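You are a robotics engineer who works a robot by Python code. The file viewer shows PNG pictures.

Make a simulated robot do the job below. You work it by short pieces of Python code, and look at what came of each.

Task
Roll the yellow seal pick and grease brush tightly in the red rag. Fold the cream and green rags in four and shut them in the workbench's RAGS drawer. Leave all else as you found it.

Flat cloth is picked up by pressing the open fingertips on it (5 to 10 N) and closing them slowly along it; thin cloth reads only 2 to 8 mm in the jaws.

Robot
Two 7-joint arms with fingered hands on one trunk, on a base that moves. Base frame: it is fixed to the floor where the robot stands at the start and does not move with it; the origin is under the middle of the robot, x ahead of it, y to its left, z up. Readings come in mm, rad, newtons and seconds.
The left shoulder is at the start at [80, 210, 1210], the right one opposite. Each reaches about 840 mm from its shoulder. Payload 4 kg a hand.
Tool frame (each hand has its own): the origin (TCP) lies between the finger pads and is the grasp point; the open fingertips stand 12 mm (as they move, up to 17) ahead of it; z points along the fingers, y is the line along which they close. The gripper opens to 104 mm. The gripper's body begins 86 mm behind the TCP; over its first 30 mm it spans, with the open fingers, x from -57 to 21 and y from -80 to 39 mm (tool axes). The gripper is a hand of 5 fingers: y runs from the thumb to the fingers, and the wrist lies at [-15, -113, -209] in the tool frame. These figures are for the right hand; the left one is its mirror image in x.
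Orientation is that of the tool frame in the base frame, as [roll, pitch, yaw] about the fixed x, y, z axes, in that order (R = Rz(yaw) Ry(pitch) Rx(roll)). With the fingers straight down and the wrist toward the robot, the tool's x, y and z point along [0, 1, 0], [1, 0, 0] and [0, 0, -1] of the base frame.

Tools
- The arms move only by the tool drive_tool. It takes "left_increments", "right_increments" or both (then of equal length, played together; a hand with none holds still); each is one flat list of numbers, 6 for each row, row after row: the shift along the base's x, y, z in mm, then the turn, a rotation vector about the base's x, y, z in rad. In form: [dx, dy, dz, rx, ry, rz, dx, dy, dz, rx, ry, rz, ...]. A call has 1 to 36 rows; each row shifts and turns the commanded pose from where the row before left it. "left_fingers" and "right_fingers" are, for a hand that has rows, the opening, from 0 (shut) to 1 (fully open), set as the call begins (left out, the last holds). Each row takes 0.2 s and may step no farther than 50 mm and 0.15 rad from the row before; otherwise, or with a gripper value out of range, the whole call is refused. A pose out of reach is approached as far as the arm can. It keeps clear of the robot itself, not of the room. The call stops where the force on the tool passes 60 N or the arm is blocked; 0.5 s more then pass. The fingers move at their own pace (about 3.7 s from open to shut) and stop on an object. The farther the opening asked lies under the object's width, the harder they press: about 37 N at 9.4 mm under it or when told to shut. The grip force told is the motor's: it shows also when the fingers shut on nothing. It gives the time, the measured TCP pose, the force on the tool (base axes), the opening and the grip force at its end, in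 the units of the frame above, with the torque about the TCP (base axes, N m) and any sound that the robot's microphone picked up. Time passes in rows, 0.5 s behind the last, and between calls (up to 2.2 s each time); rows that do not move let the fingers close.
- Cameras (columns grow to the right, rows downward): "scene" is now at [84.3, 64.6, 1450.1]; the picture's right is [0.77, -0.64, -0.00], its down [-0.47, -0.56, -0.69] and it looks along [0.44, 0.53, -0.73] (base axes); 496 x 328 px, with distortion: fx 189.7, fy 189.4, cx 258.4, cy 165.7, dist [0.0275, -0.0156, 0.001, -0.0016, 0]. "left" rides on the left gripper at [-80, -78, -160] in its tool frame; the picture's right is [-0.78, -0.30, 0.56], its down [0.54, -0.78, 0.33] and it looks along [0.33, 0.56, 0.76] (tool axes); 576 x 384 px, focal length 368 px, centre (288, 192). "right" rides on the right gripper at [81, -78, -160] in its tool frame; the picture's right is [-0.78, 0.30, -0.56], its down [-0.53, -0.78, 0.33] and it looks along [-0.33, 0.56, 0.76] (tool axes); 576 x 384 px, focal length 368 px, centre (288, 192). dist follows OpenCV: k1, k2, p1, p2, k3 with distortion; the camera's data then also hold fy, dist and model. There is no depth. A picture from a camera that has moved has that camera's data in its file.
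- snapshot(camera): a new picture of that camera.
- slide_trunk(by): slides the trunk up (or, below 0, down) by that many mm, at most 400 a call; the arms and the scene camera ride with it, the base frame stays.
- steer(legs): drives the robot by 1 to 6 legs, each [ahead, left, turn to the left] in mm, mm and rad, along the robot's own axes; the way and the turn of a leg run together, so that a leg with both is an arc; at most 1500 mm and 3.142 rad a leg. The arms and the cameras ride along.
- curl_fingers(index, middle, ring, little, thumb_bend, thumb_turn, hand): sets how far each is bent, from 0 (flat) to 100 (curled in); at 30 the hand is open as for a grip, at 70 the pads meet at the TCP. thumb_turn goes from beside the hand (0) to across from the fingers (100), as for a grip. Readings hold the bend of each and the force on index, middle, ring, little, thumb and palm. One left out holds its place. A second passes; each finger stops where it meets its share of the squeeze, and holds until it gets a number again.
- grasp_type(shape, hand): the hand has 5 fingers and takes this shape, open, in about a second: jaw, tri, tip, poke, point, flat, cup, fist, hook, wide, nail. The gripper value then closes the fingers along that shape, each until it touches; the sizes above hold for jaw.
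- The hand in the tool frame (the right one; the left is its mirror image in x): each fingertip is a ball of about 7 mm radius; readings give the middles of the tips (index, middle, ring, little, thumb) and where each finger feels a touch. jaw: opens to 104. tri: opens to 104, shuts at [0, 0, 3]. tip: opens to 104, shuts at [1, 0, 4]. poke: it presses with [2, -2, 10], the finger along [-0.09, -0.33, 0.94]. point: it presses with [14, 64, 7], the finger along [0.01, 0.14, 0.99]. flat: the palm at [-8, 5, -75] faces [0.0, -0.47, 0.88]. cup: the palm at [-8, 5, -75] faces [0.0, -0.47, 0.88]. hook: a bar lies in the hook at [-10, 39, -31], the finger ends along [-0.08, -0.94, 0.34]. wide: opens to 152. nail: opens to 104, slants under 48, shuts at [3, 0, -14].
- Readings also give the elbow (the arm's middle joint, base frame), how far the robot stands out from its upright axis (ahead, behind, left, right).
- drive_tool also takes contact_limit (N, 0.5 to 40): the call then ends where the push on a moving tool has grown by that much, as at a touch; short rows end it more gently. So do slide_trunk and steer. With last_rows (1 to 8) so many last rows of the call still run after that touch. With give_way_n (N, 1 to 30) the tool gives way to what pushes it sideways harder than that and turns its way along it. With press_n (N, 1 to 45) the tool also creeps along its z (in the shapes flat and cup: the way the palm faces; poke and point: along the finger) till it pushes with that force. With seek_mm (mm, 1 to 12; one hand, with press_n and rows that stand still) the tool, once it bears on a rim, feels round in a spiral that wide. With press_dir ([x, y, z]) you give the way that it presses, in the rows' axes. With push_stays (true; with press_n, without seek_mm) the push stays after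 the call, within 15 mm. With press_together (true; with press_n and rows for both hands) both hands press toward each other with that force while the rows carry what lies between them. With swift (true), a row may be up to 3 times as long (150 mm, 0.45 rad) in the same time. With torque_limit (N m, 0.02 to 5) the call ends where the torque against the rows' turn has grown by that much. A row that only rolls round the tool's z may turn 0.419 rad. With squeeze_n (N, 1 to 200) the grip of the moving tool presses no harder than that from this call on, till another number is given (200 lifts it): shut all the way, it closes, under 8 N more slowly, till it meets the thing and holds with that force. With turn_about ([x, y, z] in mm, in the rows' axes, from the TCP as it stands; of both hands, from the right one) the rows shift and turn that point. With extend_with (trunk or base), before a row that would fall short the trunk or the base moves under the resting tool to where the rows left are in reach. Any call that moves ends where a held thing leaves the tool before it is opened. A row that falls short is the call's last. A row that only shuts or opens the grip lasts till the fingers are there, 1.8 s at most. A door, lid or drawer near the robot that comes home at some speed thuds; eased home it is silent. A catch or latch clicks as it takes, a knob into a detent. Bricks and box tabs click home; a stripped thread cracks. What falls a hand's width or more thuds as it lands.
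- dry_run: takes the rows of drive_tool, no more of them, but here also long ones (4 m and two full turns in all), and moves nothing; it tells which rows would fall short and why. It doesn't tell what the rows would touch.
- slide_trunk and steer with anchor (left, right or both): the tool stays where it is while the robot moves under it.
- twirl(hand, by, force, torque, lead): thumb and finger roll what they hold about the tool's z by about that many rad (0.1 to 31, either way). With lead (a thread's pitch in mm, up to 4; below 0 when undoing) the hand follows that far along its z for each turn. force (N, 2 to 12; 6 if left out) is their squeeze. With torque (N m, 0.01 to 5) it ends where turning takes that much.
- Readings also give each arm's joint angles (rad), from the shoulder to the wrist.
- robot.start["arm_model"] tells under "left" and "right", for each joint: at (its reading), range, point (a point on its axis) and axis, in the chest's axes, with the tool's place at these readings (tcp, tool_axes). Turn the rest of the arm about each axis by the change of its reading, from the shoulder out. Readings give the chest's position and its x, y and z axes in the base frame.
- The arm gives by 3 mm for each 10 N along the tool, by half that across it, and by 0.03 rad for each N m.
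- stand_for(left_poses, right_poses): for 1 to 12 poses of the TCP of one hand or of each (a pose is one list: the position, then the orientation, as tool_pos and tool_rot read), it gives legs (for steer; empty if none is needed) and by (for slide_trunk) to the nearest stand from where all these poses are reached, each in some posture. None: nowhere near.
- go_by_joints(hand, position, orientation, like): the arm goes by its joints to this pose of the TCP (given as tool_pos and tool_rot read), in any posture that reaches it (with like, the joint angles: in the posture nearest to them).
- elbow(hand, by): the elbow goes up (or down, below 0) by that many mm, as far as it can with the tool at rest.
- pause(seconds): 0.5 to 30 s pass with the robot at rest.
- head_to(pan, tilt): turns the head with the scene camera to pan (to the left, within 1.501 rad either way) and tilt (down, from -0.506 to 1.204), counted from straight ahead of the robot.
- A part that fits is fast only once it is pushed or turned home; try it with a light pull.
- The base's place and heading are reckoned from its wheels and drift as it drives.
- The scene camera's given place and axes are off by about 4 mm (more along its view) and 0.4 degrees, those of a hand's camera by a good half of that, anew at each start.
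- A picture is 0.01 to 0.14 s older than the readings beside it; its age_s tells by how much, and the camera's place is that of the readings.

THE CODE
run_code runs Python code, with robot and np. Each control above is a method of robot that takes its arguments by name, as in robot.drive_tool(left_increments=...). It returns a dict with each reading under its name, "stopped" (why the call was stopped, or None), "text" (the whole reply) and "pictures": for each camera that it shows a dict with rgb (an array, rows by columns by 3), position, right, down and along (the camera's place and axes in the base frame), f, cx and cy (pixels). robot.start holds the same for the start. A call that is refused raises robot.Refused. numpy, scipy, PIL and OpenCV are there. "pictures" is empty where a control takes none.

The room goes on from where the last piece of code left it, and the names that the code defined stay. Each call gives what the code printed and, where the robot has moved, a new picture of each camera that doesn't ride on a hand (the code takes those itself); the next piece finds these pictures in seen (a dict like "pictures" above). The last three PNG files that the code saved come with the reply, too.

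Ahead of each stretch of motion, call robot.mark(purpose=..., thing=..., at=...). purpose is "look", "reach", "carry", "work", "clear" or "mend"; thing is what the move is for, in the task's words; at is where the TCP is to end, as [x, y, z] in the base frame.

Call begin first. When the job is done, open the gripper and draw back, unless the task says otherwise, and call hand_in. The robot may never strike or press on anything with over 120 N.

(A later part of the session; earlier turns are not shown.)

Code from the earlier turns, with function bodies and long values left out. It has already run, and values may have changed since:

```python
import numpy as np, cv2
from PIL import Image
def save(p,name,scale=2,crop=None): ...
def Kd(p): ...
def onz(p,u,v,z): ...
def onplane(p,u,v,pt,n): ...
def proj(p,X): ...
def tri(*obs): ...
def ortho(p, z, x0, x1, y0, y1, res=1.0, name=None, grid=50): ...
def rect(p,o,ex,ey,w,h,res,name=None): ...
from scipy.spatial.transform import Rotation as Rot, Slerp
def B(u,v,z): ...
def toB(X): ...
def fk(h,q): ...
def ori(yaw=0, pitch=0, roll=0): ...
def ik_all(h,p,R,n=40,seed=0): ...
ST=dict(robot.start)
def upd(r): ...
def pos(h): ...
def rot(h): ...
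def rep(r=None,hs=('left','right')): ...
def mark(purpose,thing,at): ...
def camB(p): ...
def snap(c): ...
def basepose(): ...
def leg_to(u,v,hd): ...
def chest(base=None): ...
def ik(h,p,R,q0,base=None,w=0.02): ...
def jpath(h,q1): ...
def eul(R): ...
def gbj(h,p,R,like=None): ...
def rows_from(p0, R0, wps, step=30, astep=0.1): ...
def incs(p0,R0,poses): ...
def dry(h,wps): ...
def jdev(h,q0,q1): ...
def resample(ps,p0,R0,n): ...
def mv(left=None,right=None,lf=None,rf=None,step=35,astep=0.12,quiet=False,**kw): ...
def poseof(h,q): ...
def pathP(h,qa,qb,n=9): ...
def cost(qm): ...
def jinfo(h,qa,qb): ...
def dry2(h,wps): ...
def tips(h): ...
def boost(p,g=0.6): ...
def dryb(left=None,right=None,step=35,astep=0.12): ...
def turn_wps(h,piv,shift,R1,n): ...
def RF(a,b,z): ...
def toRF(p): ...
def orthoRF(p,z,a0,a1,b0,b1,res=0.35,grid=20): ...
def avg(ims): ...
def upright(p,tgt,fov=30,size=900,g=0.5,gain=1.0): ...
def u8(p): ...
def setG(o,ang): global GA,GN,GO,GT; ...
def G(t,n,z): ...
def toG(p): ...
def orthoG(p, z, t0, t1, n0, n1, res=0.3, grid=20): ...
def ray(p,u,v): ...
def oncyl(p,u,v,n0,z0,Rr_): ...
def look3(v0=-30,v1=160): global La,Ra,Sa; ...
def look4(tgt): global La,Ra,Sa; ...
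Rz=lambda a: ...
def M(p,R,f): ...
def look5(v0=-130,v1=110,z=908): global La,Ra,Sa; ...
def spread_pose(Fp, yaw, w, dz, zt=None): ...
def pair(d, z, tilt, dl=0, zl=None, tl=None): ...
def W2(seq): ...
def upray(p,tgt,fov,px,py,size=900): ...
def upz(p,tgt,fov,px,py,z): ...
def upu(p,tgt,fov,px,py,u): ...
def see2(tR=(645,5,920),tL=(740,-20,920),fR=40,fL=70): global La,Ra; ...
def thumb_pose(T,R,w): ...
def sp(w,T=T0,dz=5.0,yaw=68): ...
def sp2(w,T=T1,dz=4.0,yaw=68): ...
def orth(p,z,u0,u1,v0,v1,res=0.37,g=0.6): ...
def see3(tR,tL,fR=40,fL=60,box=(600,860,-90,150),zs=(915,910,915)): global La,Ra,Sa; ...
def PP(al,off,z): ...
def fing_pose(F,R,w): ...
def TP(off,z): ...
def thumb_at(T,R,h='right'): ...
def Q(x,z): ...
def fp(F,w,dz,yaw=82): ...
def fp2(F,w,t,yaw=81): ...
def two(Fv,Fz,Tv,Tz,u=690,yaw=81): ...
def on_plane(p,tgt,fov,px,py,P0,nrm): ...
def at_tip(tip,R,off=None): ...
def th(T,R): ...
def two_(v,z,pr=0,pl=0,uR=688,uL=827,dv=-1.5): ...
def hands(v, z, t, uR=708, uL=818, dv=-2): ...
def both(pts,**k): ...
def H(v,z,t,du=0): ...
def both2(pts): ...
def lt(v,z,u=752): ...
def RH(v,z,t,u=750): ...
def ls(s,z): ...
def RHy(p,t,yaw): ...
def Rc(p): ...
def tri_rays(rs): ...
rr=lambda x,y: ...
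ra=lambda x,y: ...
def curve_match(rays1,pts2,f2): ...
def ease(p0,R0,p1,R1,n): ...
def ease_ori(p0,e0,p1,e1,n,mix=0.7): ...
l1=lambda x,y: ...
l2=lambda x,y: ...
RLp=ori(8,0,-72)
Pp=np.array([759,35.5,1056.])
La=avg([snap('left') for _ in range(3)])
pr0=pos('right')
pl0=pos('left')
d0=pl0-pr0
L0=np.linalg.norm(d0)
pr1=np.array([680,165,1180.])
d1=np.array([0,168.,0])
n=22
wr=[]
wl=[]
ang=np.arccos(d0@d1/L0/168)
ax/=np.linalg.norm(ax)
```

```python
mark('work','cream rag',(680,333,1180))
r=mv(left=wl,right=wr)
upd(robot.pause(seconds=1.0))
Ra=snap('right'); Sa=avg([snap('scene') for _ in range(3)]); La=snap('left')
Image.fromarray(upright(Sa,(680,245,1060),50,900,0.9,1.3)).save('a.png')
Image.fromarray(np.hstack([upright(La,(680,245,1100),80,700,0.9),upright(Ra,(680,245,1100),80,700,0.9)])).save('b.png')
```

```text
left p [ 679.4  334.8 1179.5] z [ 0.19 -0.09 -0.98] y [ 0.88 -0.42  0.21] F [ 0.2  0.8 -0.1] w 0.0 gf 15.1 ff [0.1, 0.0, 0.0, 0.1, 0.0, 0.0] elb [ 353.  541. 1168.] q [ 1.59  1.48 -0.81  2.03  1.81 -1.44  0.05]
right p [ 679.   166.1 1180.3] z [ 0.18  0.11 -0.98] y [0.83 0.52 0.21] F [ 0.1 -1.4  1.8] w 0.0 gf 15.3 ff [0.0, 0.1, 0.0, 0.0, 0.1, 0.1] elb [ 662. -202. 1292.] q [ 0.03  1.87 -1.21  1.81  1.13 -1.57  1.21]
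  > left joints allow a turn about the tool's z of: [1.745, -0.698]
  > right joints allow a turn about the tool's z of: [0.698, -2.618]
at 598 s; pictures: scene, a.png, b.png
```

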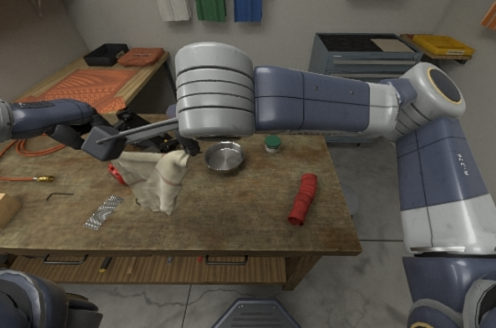

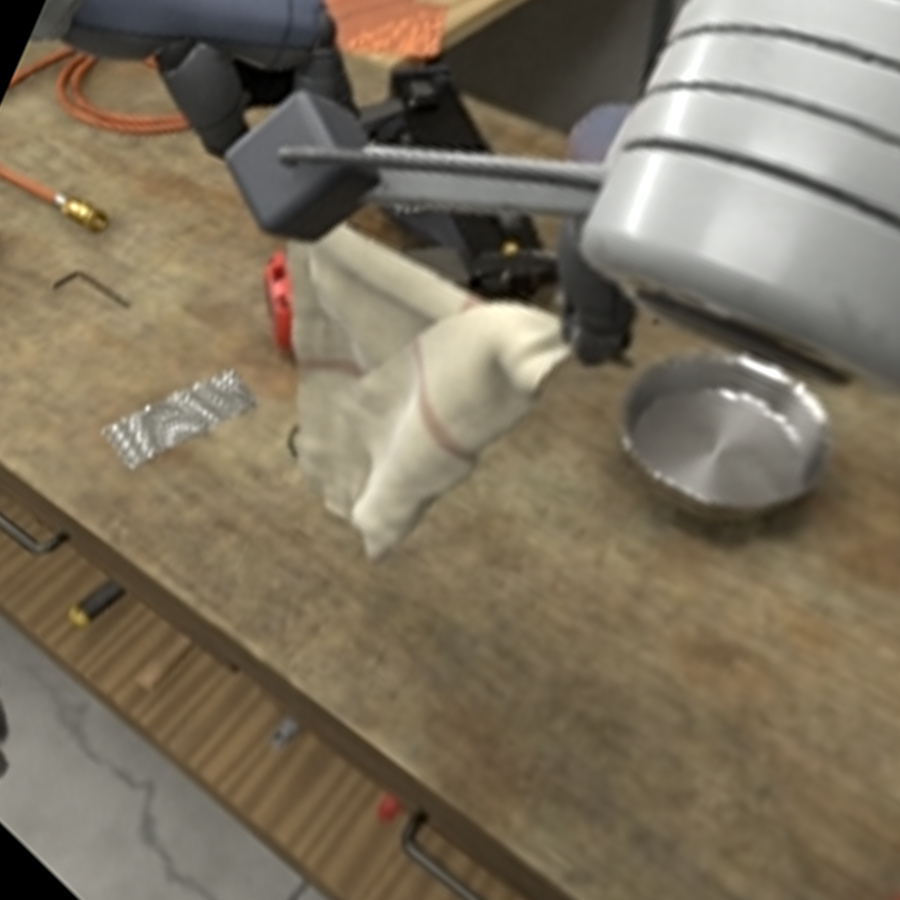

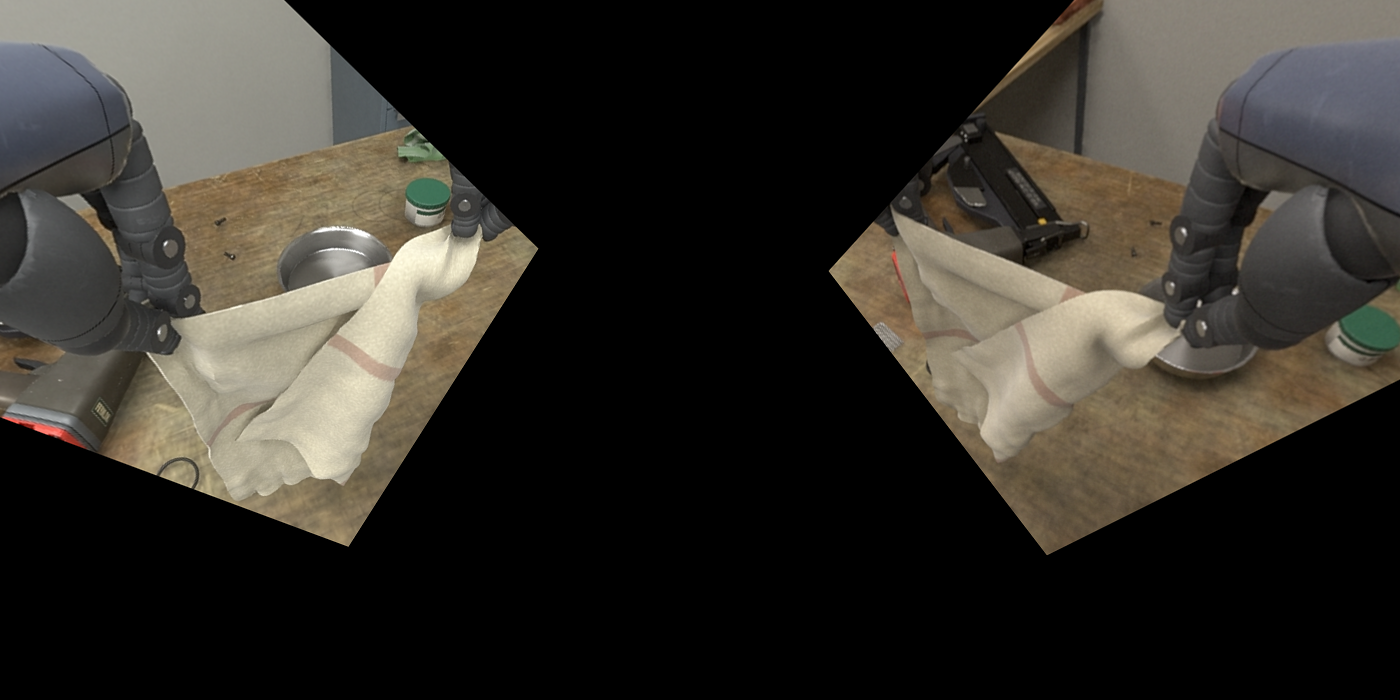

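```python
q=np.array(ST['right_joint angles'])
for yaw,pit in ((32,12),(60,5),(90,-5),(120,-15),(150,-22),(180,-28),(210,-32),(240,-32),(260,-32),(280,-32)):
    q,i=ik('right',(680,166,1160),ori(yaw,pit),q); print(yaw,pit,q.round(2),i)
Image.fromarray(upright(Ra,(680,200,1150),45,900,0.9)).save('a.png')
Image.fromarray(upright(La,(680,220,1130),50,900,0.9)).save('b.png')
```

```text
32 12 [ 0.02  1.81 -1.24  1.83  1.07 -1.56  1.23] {'err': 0.0, 'rerr': 0.0, 'marg': 0.36, 'elb': array([ 667., -200., 1275.]), 'wr': array([ 557.,   71., 1341.])}
60 5 [ 0.1   1.66 -1.1   1.7   1.34 -1.41  0.55] {'err': 0.0, 'rerr': 0.0, 'marg': 0.5, 'elb': array([ 671., -223., 1229.]), 'wr': array([ 627.,   45., 1359.])}
90 -5 [-0.02  1.65 -1.04  1.38  1.63 -1.56 -0.13] {'err': 0.0, 'rerr': 0.0, 'marg': 0.45, 'elb': array([ 675., -186., 1224.]), 'wr': array([ 695.,   71., 1378.])}
120 -15 [-0.19  1.76 -1.15  1.08  1.81 -1.75 -0.7 ] {'err': 0.0, 'rerr': 0.0, 'marg': 0.26, 'elb': array([ 669., -139., 1258.]), 'wr': array([ 721.,  125., 1392.])}
150 -22 [-0.29  1.87 -1.33  0.96  1.95 -1.85 -1.23] {'err': 0.0, 'rerr': 0.0, 'marg': 0.16, 'elb': array([ 656., -112., 1293.]), 'wr': array([ 711.,  166., 1397.])}
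180 -28 [-0.32  1.95 -1.47  1.    2.01 -1.88 -1.71] {'err': 0.0, 'rerr': 0.0, 'marg': 0.13, 'elb': array([ 646., -107., 1320.]), 'wr': array([ 682.,  181., 1398.])}
210 -32 [-0.27  1.99 -1.49  1.12  1.99 -1.87 -2.19] {'err': 0.0, 'rerr': 0.0, 'marg': 0.14, 'elb': array([ 645., -121., 1330.]), 'wr': array([ 660.,  172., 1398.])}
240 -32 [-0.23  2.   -1.48  1.16  1.97 -1.89 -2.72] {'err': 0.0, 'rerr': 0.0, 'marg': 0.11, 'elb': array([ 646., -132., 1332.]), 'wr': array([ 660.,  161., 1398.])}
260 -32 [-0.22  1.87 -1.29  1.2   1.77 -2.01 -3.  ] {'err': 1.1, 'rerr': 0.034, 'marg': 0.0, 'elb': array([ 659., -131., 1294.]), 'wr': array([ 658.,  152., 1397.])}
280 -32 [-0.19  1.81 -1.2   1.37  1.63 -2.01 -3.  ] {'err': 9.8, 'rerr': 0.316, 'marg': 0.0, 'elb': array([ 665., -137., 1275.]), 'wr': array([ 625.,  137., 1391.])}
at 598 s; pictures: a.png, b.png
```

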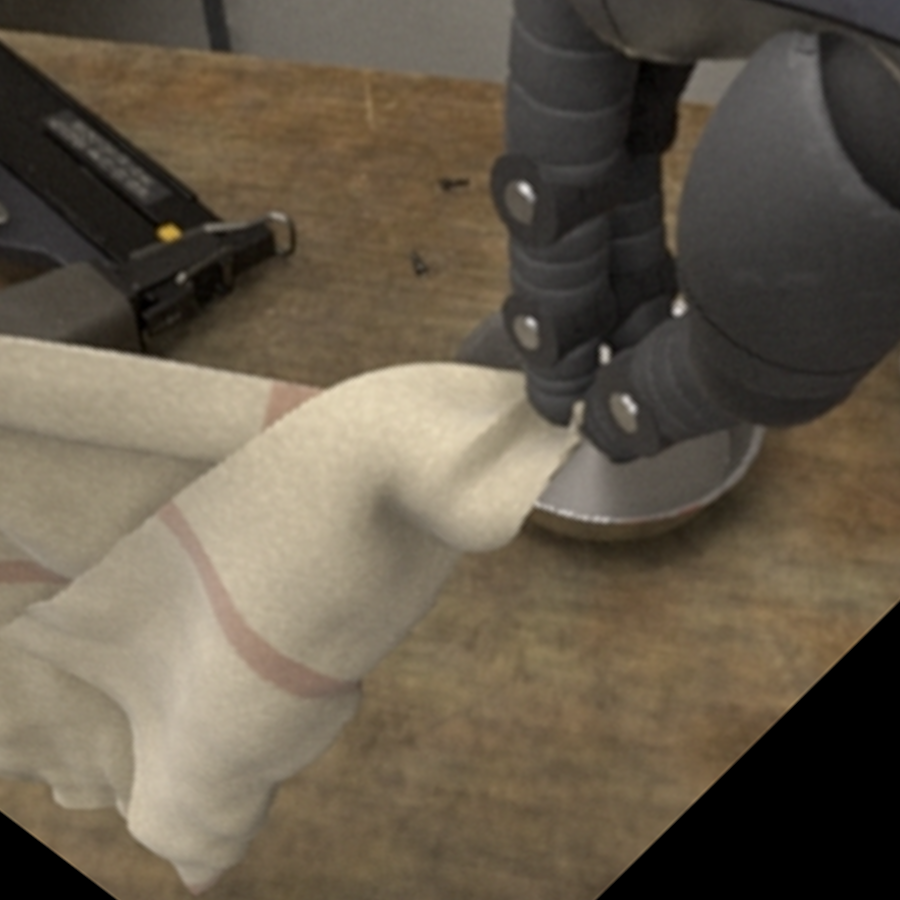

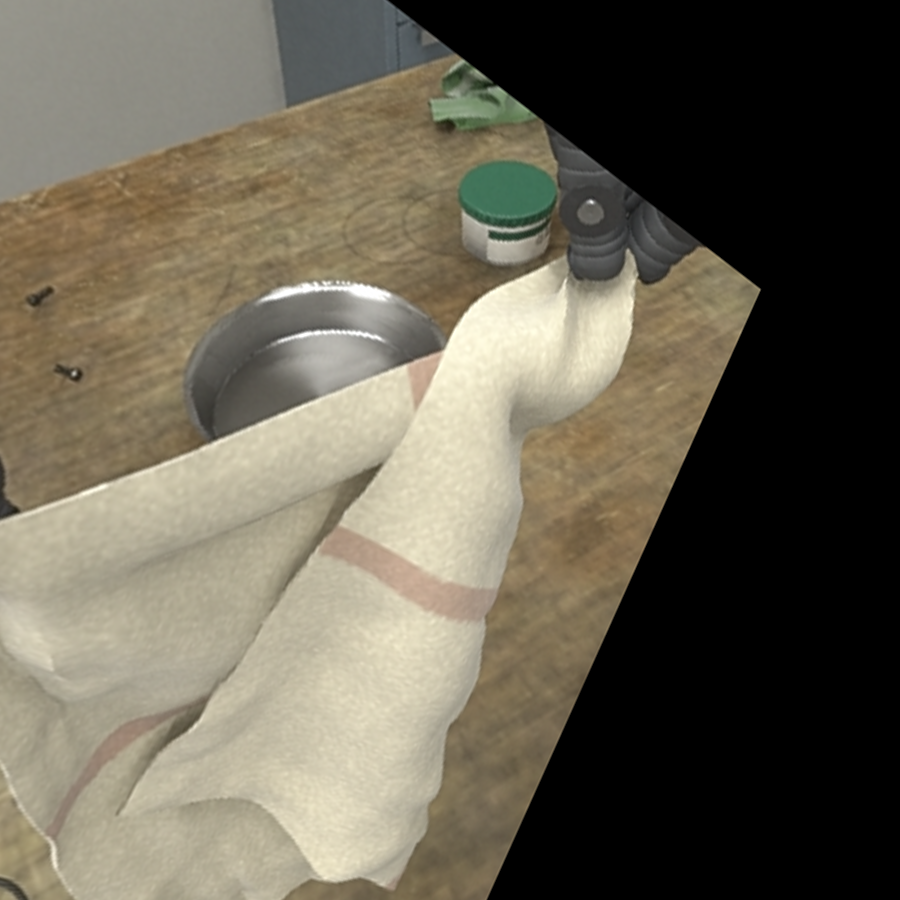

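```python
pr0=pos('right'); pl0=pos('left'); n=30
pr1=np.array([660,170,1160.]); pl1=np.array([700,326,1160.])
wr=[];wl=[]
for k in range(1,n+1):
    x=k/n; s=0.8*x+0.2*x*x*(3-2*x); s2=min(1,2*x); s2=s2*s2*(3-2*s2)
    yaw=32+(243-32)*s; pit=np.interp(yaw,[32,60,90,120,150,180,210,250],[12,4,-6,-15,-22,-28,-31,-31])
    wr.append((pr0+(pr1-pr0)*s2,ori(yaw,pit),1)); wl.append((pl0+(pl1-pl0)*s2,ori(-25-10*s2,12),1))
dryb(left=wl,right=wr)
```

```text
30 ['every row is in reach']
at 598 s; pictures: scene
```

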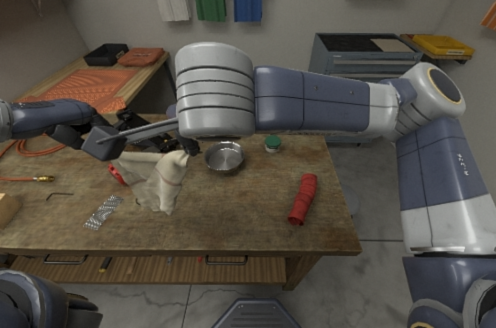

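```python
mark('mend','cream rag',(660,170,1160))
r=mv(left=wl,right=wr)
Ra=snap('right'); Sa=avg([snap('scene') for _ in range(3)]); La=snap('left')
Image.fromarray(upright(Sa,(680,245,1060),50,900,0.9,1.3)).save('a.png')
Image.fromarray(np.hstack([upright(La,(680,245,1080),70,800,0.9),upright(Ra,(680,225,1080),70,800,0.9)])).save('b.png')
```

```text
left p [ 700.5  325.6 1160.2] z [ 0.17 -0.12 -0.98] y [ 0.8  -0.56  0.21] F [-0.8  2.4  0.5] w 0.0 gf 14.6 ff [0.0, 0.0, 0.1, 0.1, 0.0, 0.0] elb [ 378.  539. 1151.] q [ 1.5   1.42 -0.88  1.95  1.82 -1.42 -0.13]
right p [ 660.7  170.2 1160.3] z [ 0.24  0.46 -0.86] y [-0.39 -0.76 -0.51] F [-0.3  0.5 -0.1] w 0.0 gf 14.9 ff [0.0, 0.0, 0.0, 0.1, 0.0, 0.0] elb [ 653. -119. 1305.] q [-0.27  1.91 -1.33  1.2   1.86 -2.   -2.67]
  > left joints allow a turn about the tool's z of: [1.745, -1.047]
  > right joints allow a turn about the tool's z of: [2.618, -0.349]
at 604 s; pictures: scene, a.png, b.png
```

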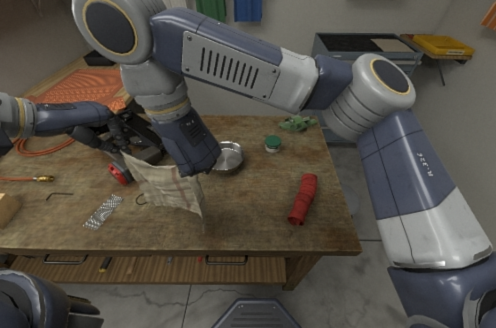

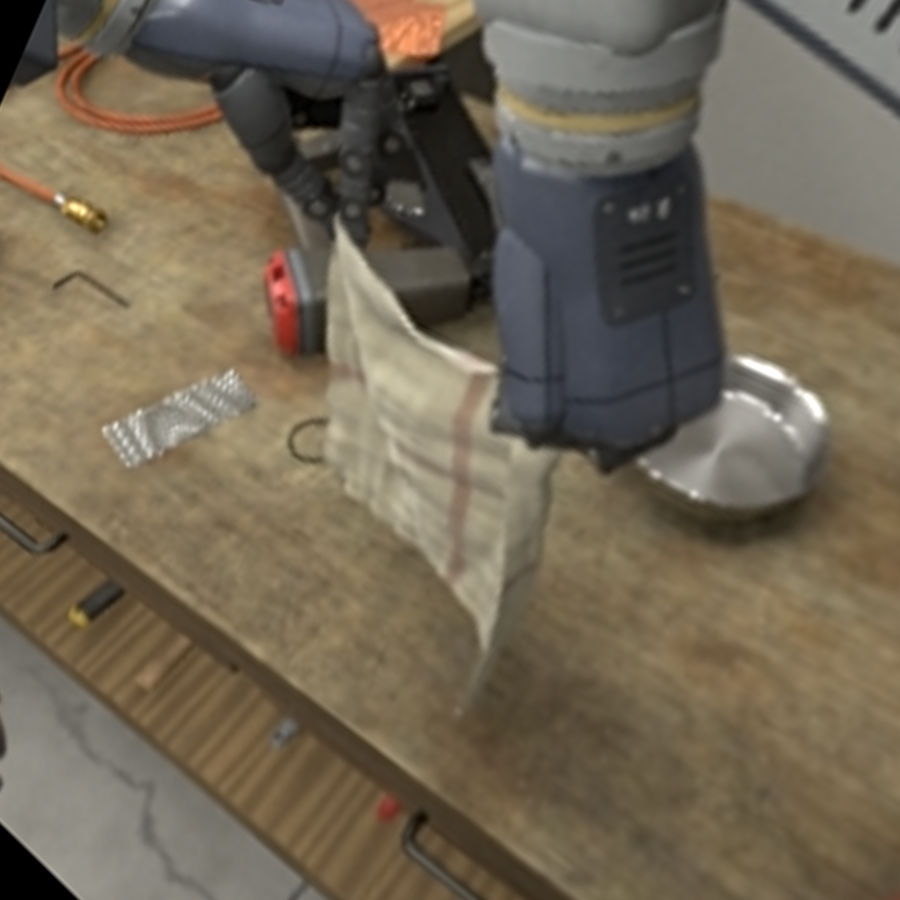

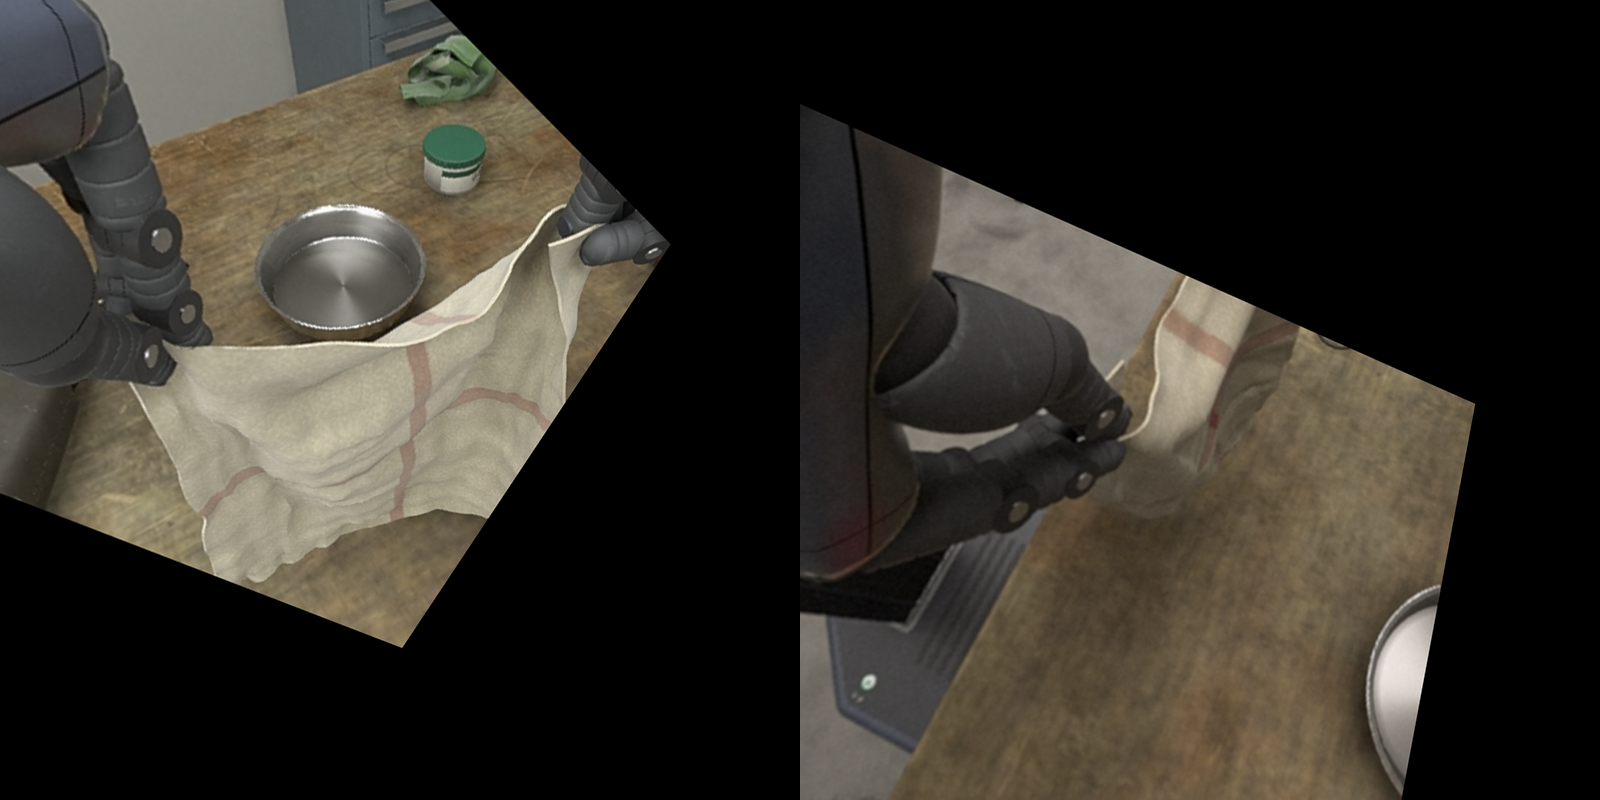

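```python
Ra=snap('right'); Sa=avg([snap('scene') for _ in range(4)]); La=snap('left')
Image.fromarray(upright(Sa,(680,245,1030),40,900,0.9,1.3)).save('a.png')
Image.fromarray(upright(La,(680,245,1050),60,900,0.9)).save('b.png')
Image.fromarray(upright(Ra,(650,190,1050),50,900,0.7)).save('c.png')
print(tips('right').round(1),tips('left').round(1))
```

```text
[[ 669.3  164.4 1154.7]
 [ 654.7  172.9 1156.8]
 [ 624.8  154.5 1218.9]
 [ 613.1  158.7 1224.2]
 [ 664.9  173.2 1159.3]] [[ 695.   316.  1157.2]
 [ 706.9  331.3 1157.6]
 [ 699.9  356.  1222.6]
 [ 705.3  367.7 1227.4]
 [ 697.8  327.3 1155.4]]
at 607 s; pictures: a.png, b.png, c.png
```

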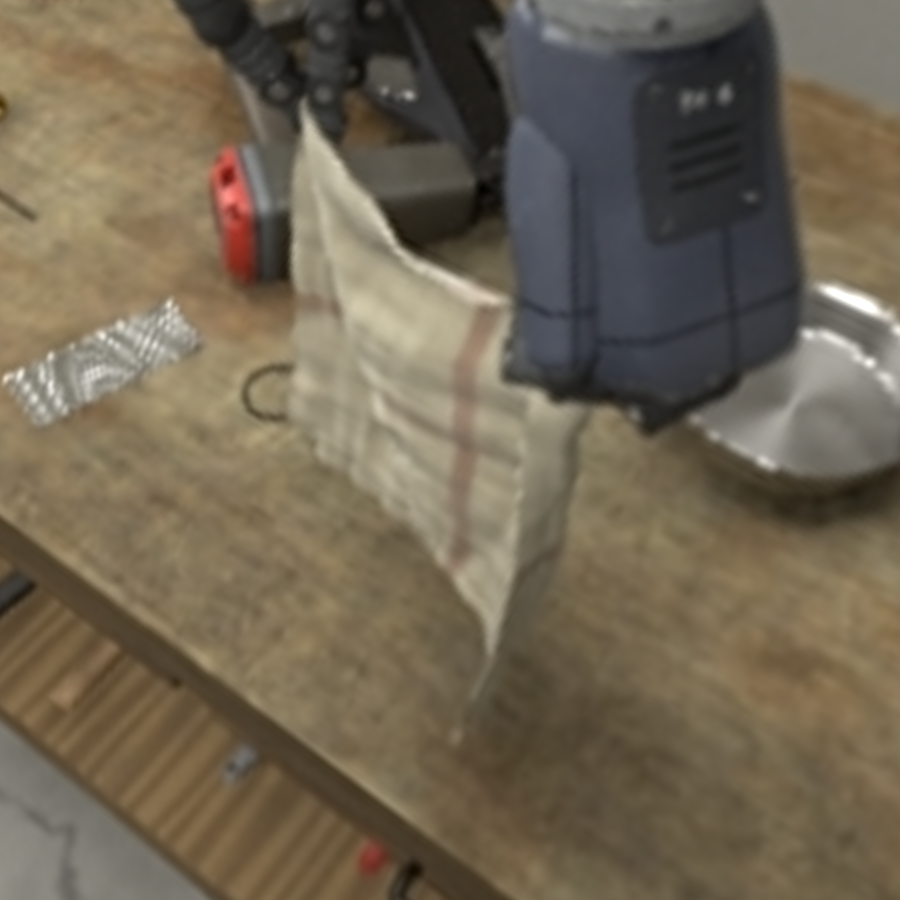

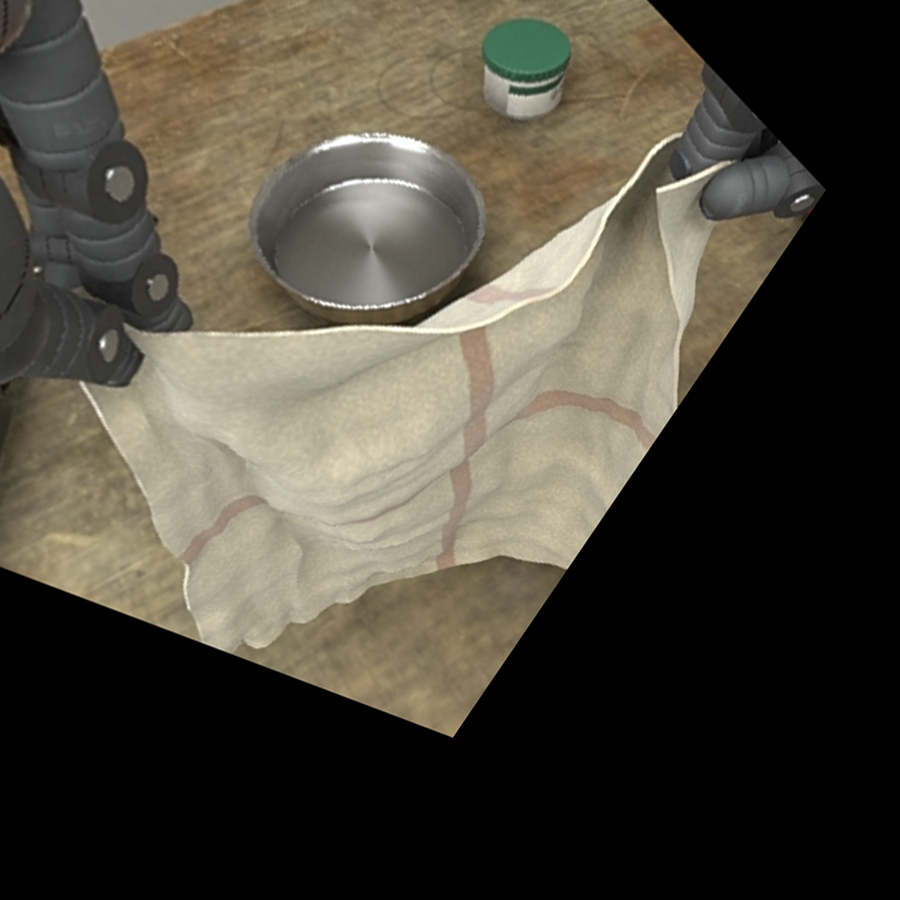

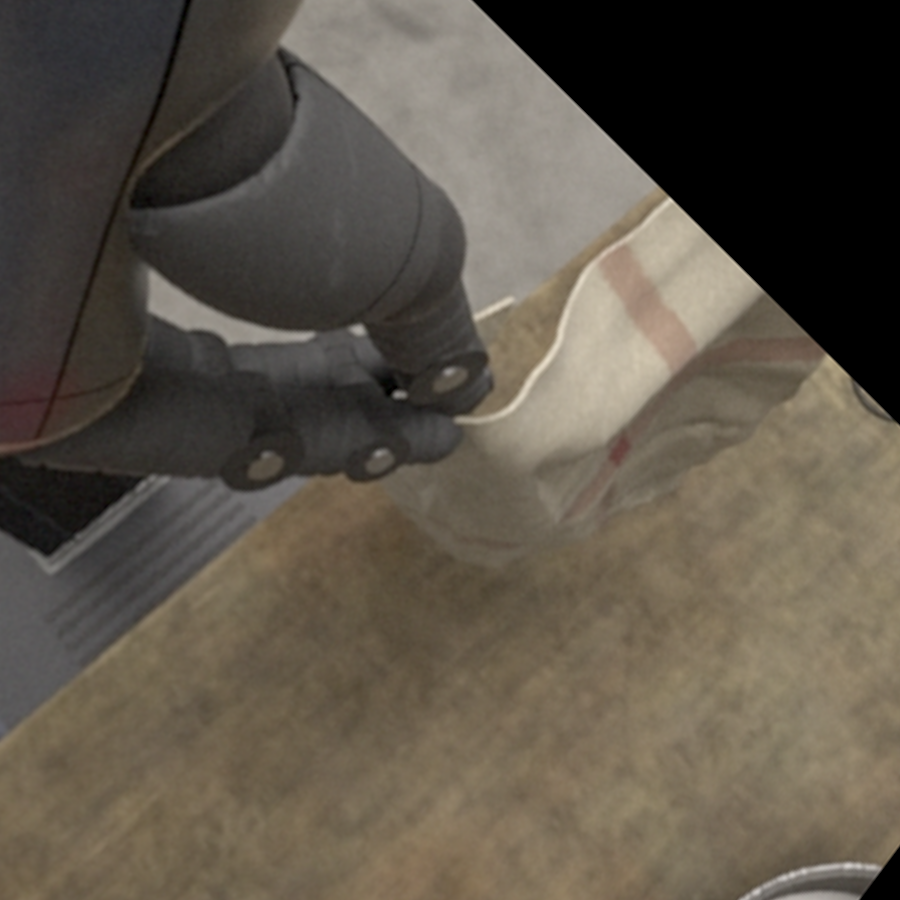

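```python
s_=lambda x,y: upray(Sa,(680,245,1030),40,x,y)
l_=lambda x,y: upray(La,(680,245,1050),60,x,y)
r_=lambda x,y: upray(Ra,(650,190,1050),50,x,y)
print('top stripe',tri_rays([s_(490,308),l_(473,330),r_(612,255)]),tri_rays([l_(473,330),r_(612,255)]))
print('bot stripe',tri_rays([s_(455,575),l_(445,568)]))
print('left stripe',tri_rays([s_(297,298),l_(183,560)]))
print('D corner',tri_rays([l_(657,189),r_(513,300)]))
print('centre',tri_rays([s_(464,450),r_(620,450)]))
o,d=s_(455,742); print('C',[ (o+d*((z-o[2])/d[2])).round() for z in (930,945,960,975)])
o,d=s_(293,420); print('B',[ (o+d*((z-o[2])/d[2])).round() for z in (930,945,960,975)])
```

```text
top stripe (array([ 670.4,  233.1, 1130.1]), [11.2, 9.7, 9.0]) (array([ 665.4,  239.5, 1130. ]), [6.5, 6.5])
bot stripe (array([683.4, 245.9, 924.3]), [1.8, 1.8])
left stripe (array([ 694. ,  344.3, 1052.8]), [0.5, 0.5])
D corner (array([ 663. ,  194.5, 1160.9]), [1.0, 1.0])
centre (array([ 684.1,  238.7, 1029.1]), [1.4, 1.4])
C [array([610., 189., 930.]), array([604., 184., 945.]), array([598., 180., 960.]), array([592., 176., 975.])]
B [array([710., 377., 930.]), array([701., 367., 945.]), array([692., 357., 960.]), array([684., 347., 975.])]
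at 607 s; pictures: none, as the robot has not moved
```

```python
th=np.radians(-22); N_=np.array([np.cos(th),np.sin(th),0]); T_=np.array([-np.sin(th),np.cos(th),0])
pr1=np.array([630,112,1152.]); pl1=pr1+181*T_; print(pl1)
wr=ease_ori(pos('right'),(243,-31,0),pr1,(256,-26,0),9)
wl=ease_ori(pos('left'),(-35,12,0),pl1,(-35,10,0),9)
dryb(left=wl,right=wr)
```

```text
[ 697.804  279.82  1152.   ]
9 ['every row is in reach']
at 608 s; pictures: scene
```

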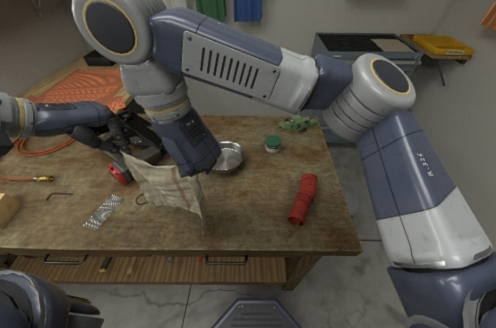

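```python
mark('carry','cream rag',(630,112,1152))
r=mv(left=wl,right=wr)
def look3(t,fs=45,fl=65,fr=55,n=3):
    global Ra,La,Sa
    Ra=avg([snap('right') for _ in range(n)]); La=avg([snap('left') for _ in range(n)]); Sa=avg([snap('scene') for _ in range(2*n)])
    Image.fromarray(upright(Sa,t,fs,900,0.9,1.3)).save('a.png')
    Image.fromarray(upright(La,t,fl,900,0.9)).save('b.png')
    Image.fromarray(upright(Ra,t,fr,900,0.7)).save('c.png')
look3((655,185,1030),n=1)
```

```text
left p [ 698.3  279.9 1151.9] z [ 0.14 -0.1  -0.98] y [ 0.81 -0.56  0.18] F [-1.9  1.1 -0.6] w 0.0 gf 15.4 ff [0.0, 0.0, 0.0, 0.1, 0.1, 0.0] elb [ 399.  540. 1167.] q [ 1.43  1.46 -0.92  2.05  1.76 -1.37  0.03]
right p [ 629.1  111.6 1152. ] z [ 0.11  0.42 -0.9 ] y [-0.22 -0.87 -0.44] F [-0.6  1.6  0.5] w 0.0 gf 14.7 ff [0.1, 0.0, 0.1, 0.1, 0.0, 0.1] elb [ 654. -167. 1321.] q [-0.1   1.96 -1.34  1.45  2.   -2.01 -2.8 ]
  > left joints allow a turn about the tool's z of: [1.745, -0.698]
  > right joints allow a turn about the tool's z of: [2.443, 0.0]
at 610 s; pictures: scene, a.png, b.png, c.png
```

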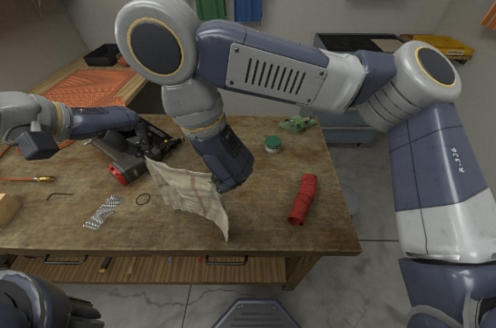

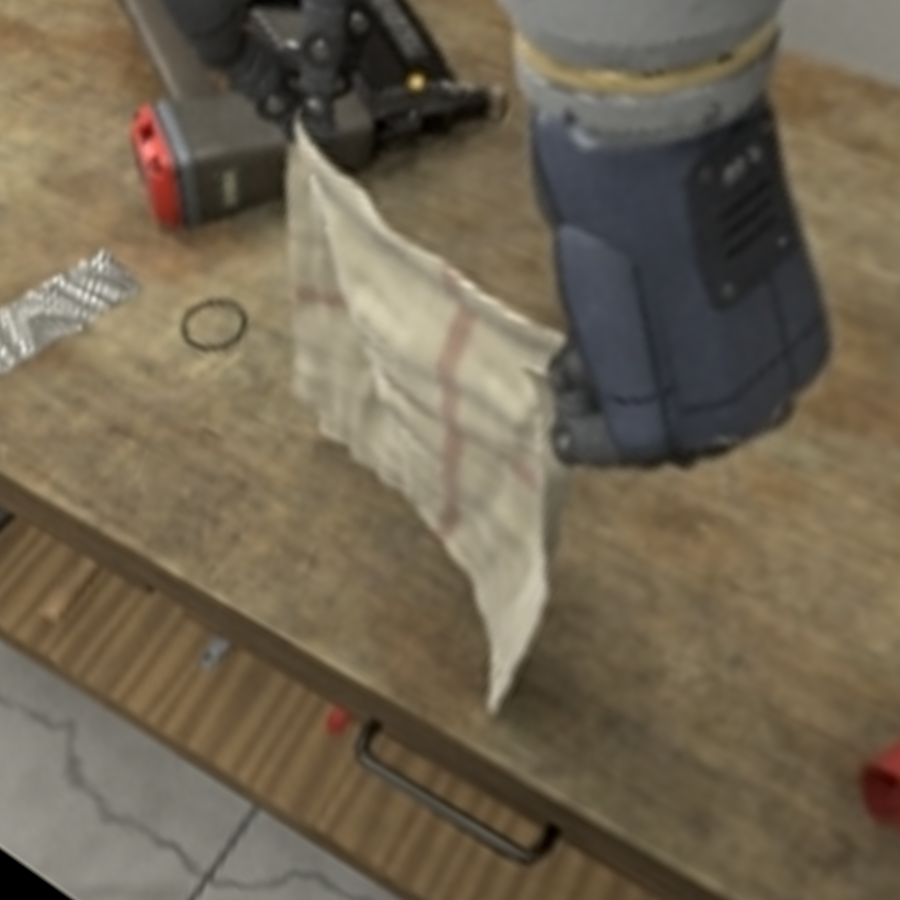

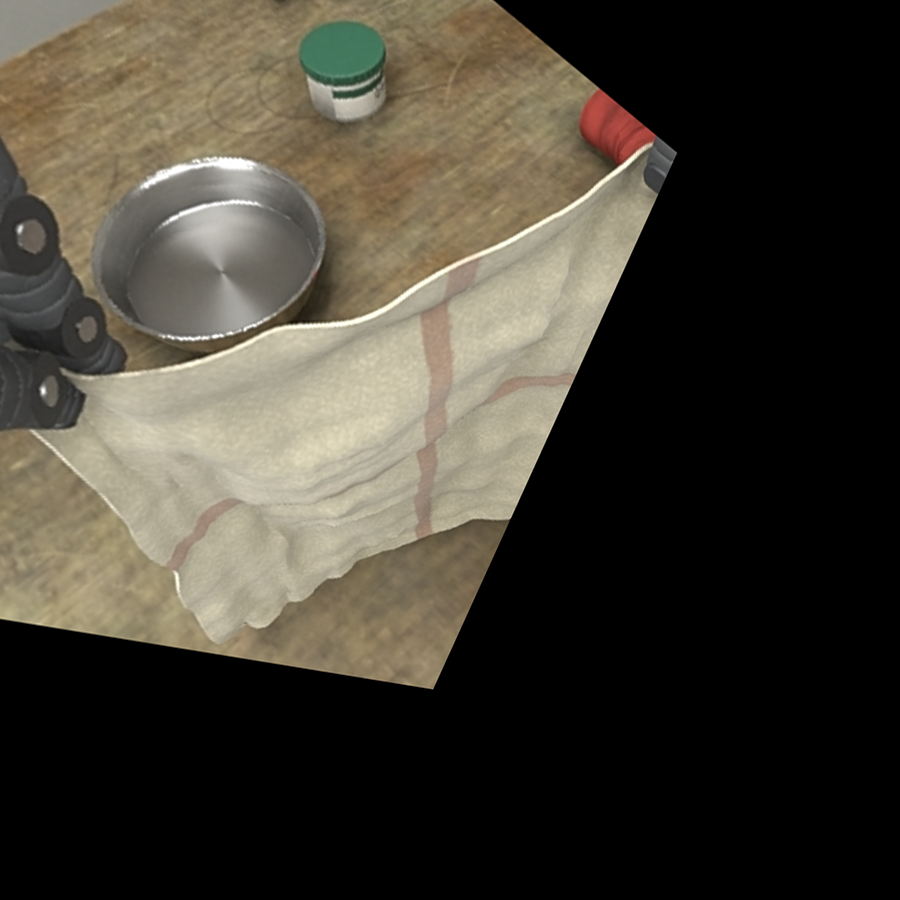

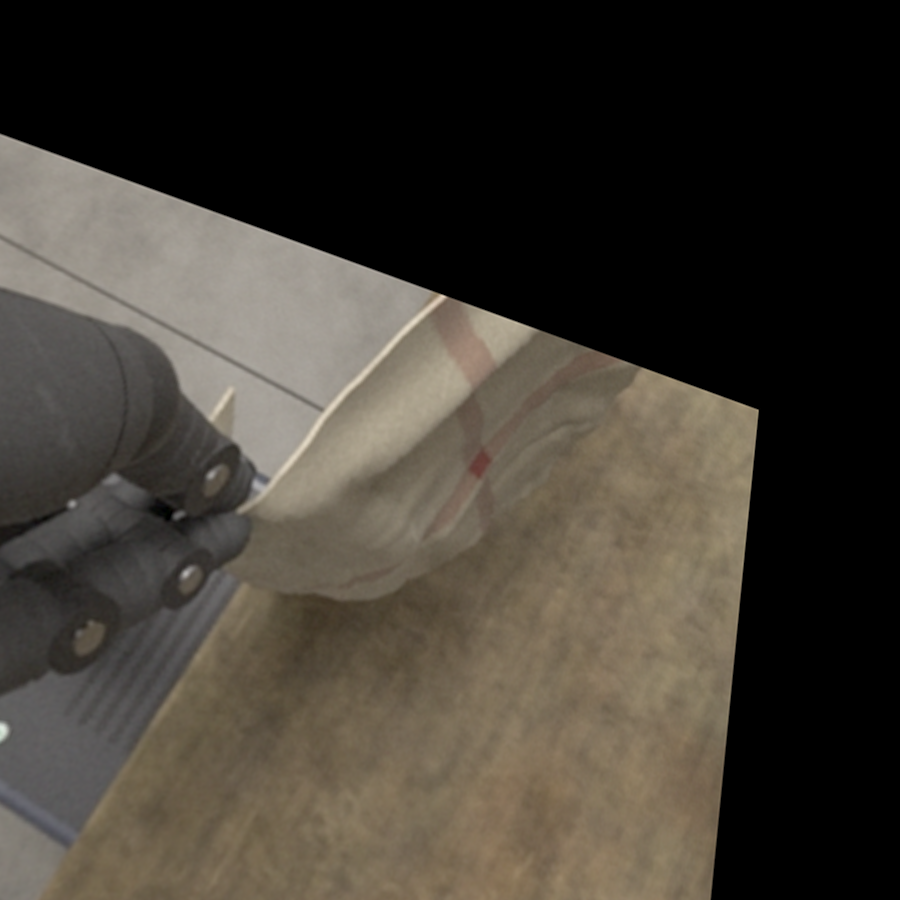

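```python
P0=np.array([630,112,0.])
def pair(nn,tt,z,w): 
    p=P0+nn*N_+tt*T_+np.array([0,0,z]); return p,p+w*T_
seq=[(12,2,1126,184,2),(48,14,1090,185,3),(92,20,1050,185,3),(125,20,1015,185,3)]
wr=[(pair(a,b,z,w)[0],ori(256,-26),n) for a,b,z,w,n in seq]; wl=[(pair(a,b,z,w)[1],ori(-30,8),n) for a,b,z,w,n in seq]
dryb(left=wl,right=wr)
```

```text
11 ['right hand would fall short: row 7, 8, 9, 10, 11 (row 7: joint 6, 7 at its end (1 is at the shoulder); short by 7.0 mm and 0.0 rad; another posture of the arm reaches the last pose; with extend_with the robot looks for a place from which the rows are in reach)']
at 612 s; pictures: scene
```

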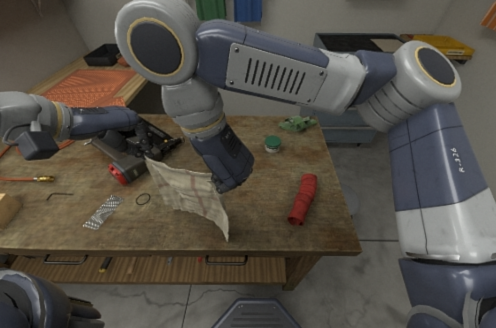

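```python
yaws=[(254,-27),(248,-29),(240,-30),(232,-30)]
wr=[(pair(a,b,z,w)[0],ori(*y_),n) for (a,b,z,w,n),y_ in zip(seq,yaws)]
dryb(left=wl,right=wr)
q=np.array(ST['right_joint angles'])
for w_ in wr:
    q,i=ik('right',w_[0],w_[1],q); print(q.round(2),i)
```

```text
11 ['every row is in reach']
[-0.07  1.96 -1.44  1.47  2.01 -1.9  -2.83] {'err': 0.0, 'rerr': 0.0, 'marg': 0.11, 'elb': array([ 653., -178., 1324.]), 'wr': array([ 629.,  119., 1364.])}
[-0.02  1.89 -1.51  1.44  1.92 -1.8  -2.83] {'err': 0.0, 'rerr': 0.0, 'marg': 0.17, 'elb': array([ 660., -189., 1304.]), 'wr': array([ 665.,  111., 1328.])}
[ 0.01  1.81 -1.58  1.38  1.84 -1.72 -2.82] {'err': 0.0, 'rerr': 0.0, 'marg': 0.19, 'elb': array([ 666., -200., 1282.]), 'wr': array([ 707.,   98., 1288.])}
[ 0.03  1.74 -1.64  1.31  1.8  -1.66 -2.77] {'err': 0.0, 'rerr': 0.0, 'marg': 0.23, 'elb': array([ 669., -205., 1263.]), 'wr': array([ 738.,   88., 1253.])}
at 612 s; pictures: scene
```

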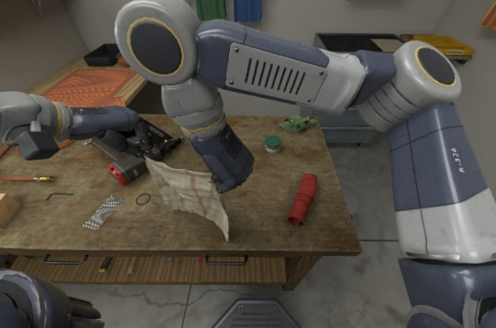

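```python
mark('work','cream rag',tuple(wr[-1][0]))
r=mv(left=wl,right=wr)
look3((720,190,940),fs=40,fl=70,fr=70)
```

```text
left p [ 821.4  255.1 1014.8] z [ 0.12 -0.07 -0.99] y [ 0.86 -0.5   0.14] F [1.2 1.1 0.8] w 0.0 gf 15.1 ff [0.1, 0.0, 0.0, 0.0, 0.0, 0.1] elb [ 476.  513. 1122.] q [ 1.14  1.28 -1.34  1.8   1.28 -1.06  0.07]
right p [ 753.6   83.4 1014.8] z [ 0.31  0.39 -0.86] y [-0.53 -0.68 -0.5 ] F [-1.1  0.8 -1. ] w 0.0 gf 14.5 ff [0.1, 0.0, 0.0, 0.0, 0.0, 0.1] elb [ 671. -207. 1246.] q [ 0.04  1.69 -1.56  1.34  1.72 -1.72 -2.75]
  > left joints allow a turn about the tool's z of: [2.967, -2.793]
  > right joints allow a turn about the tool's z of: [2.618, -0.349]
at 616 s; pictures: scene, a.png, b.png, c.png
```

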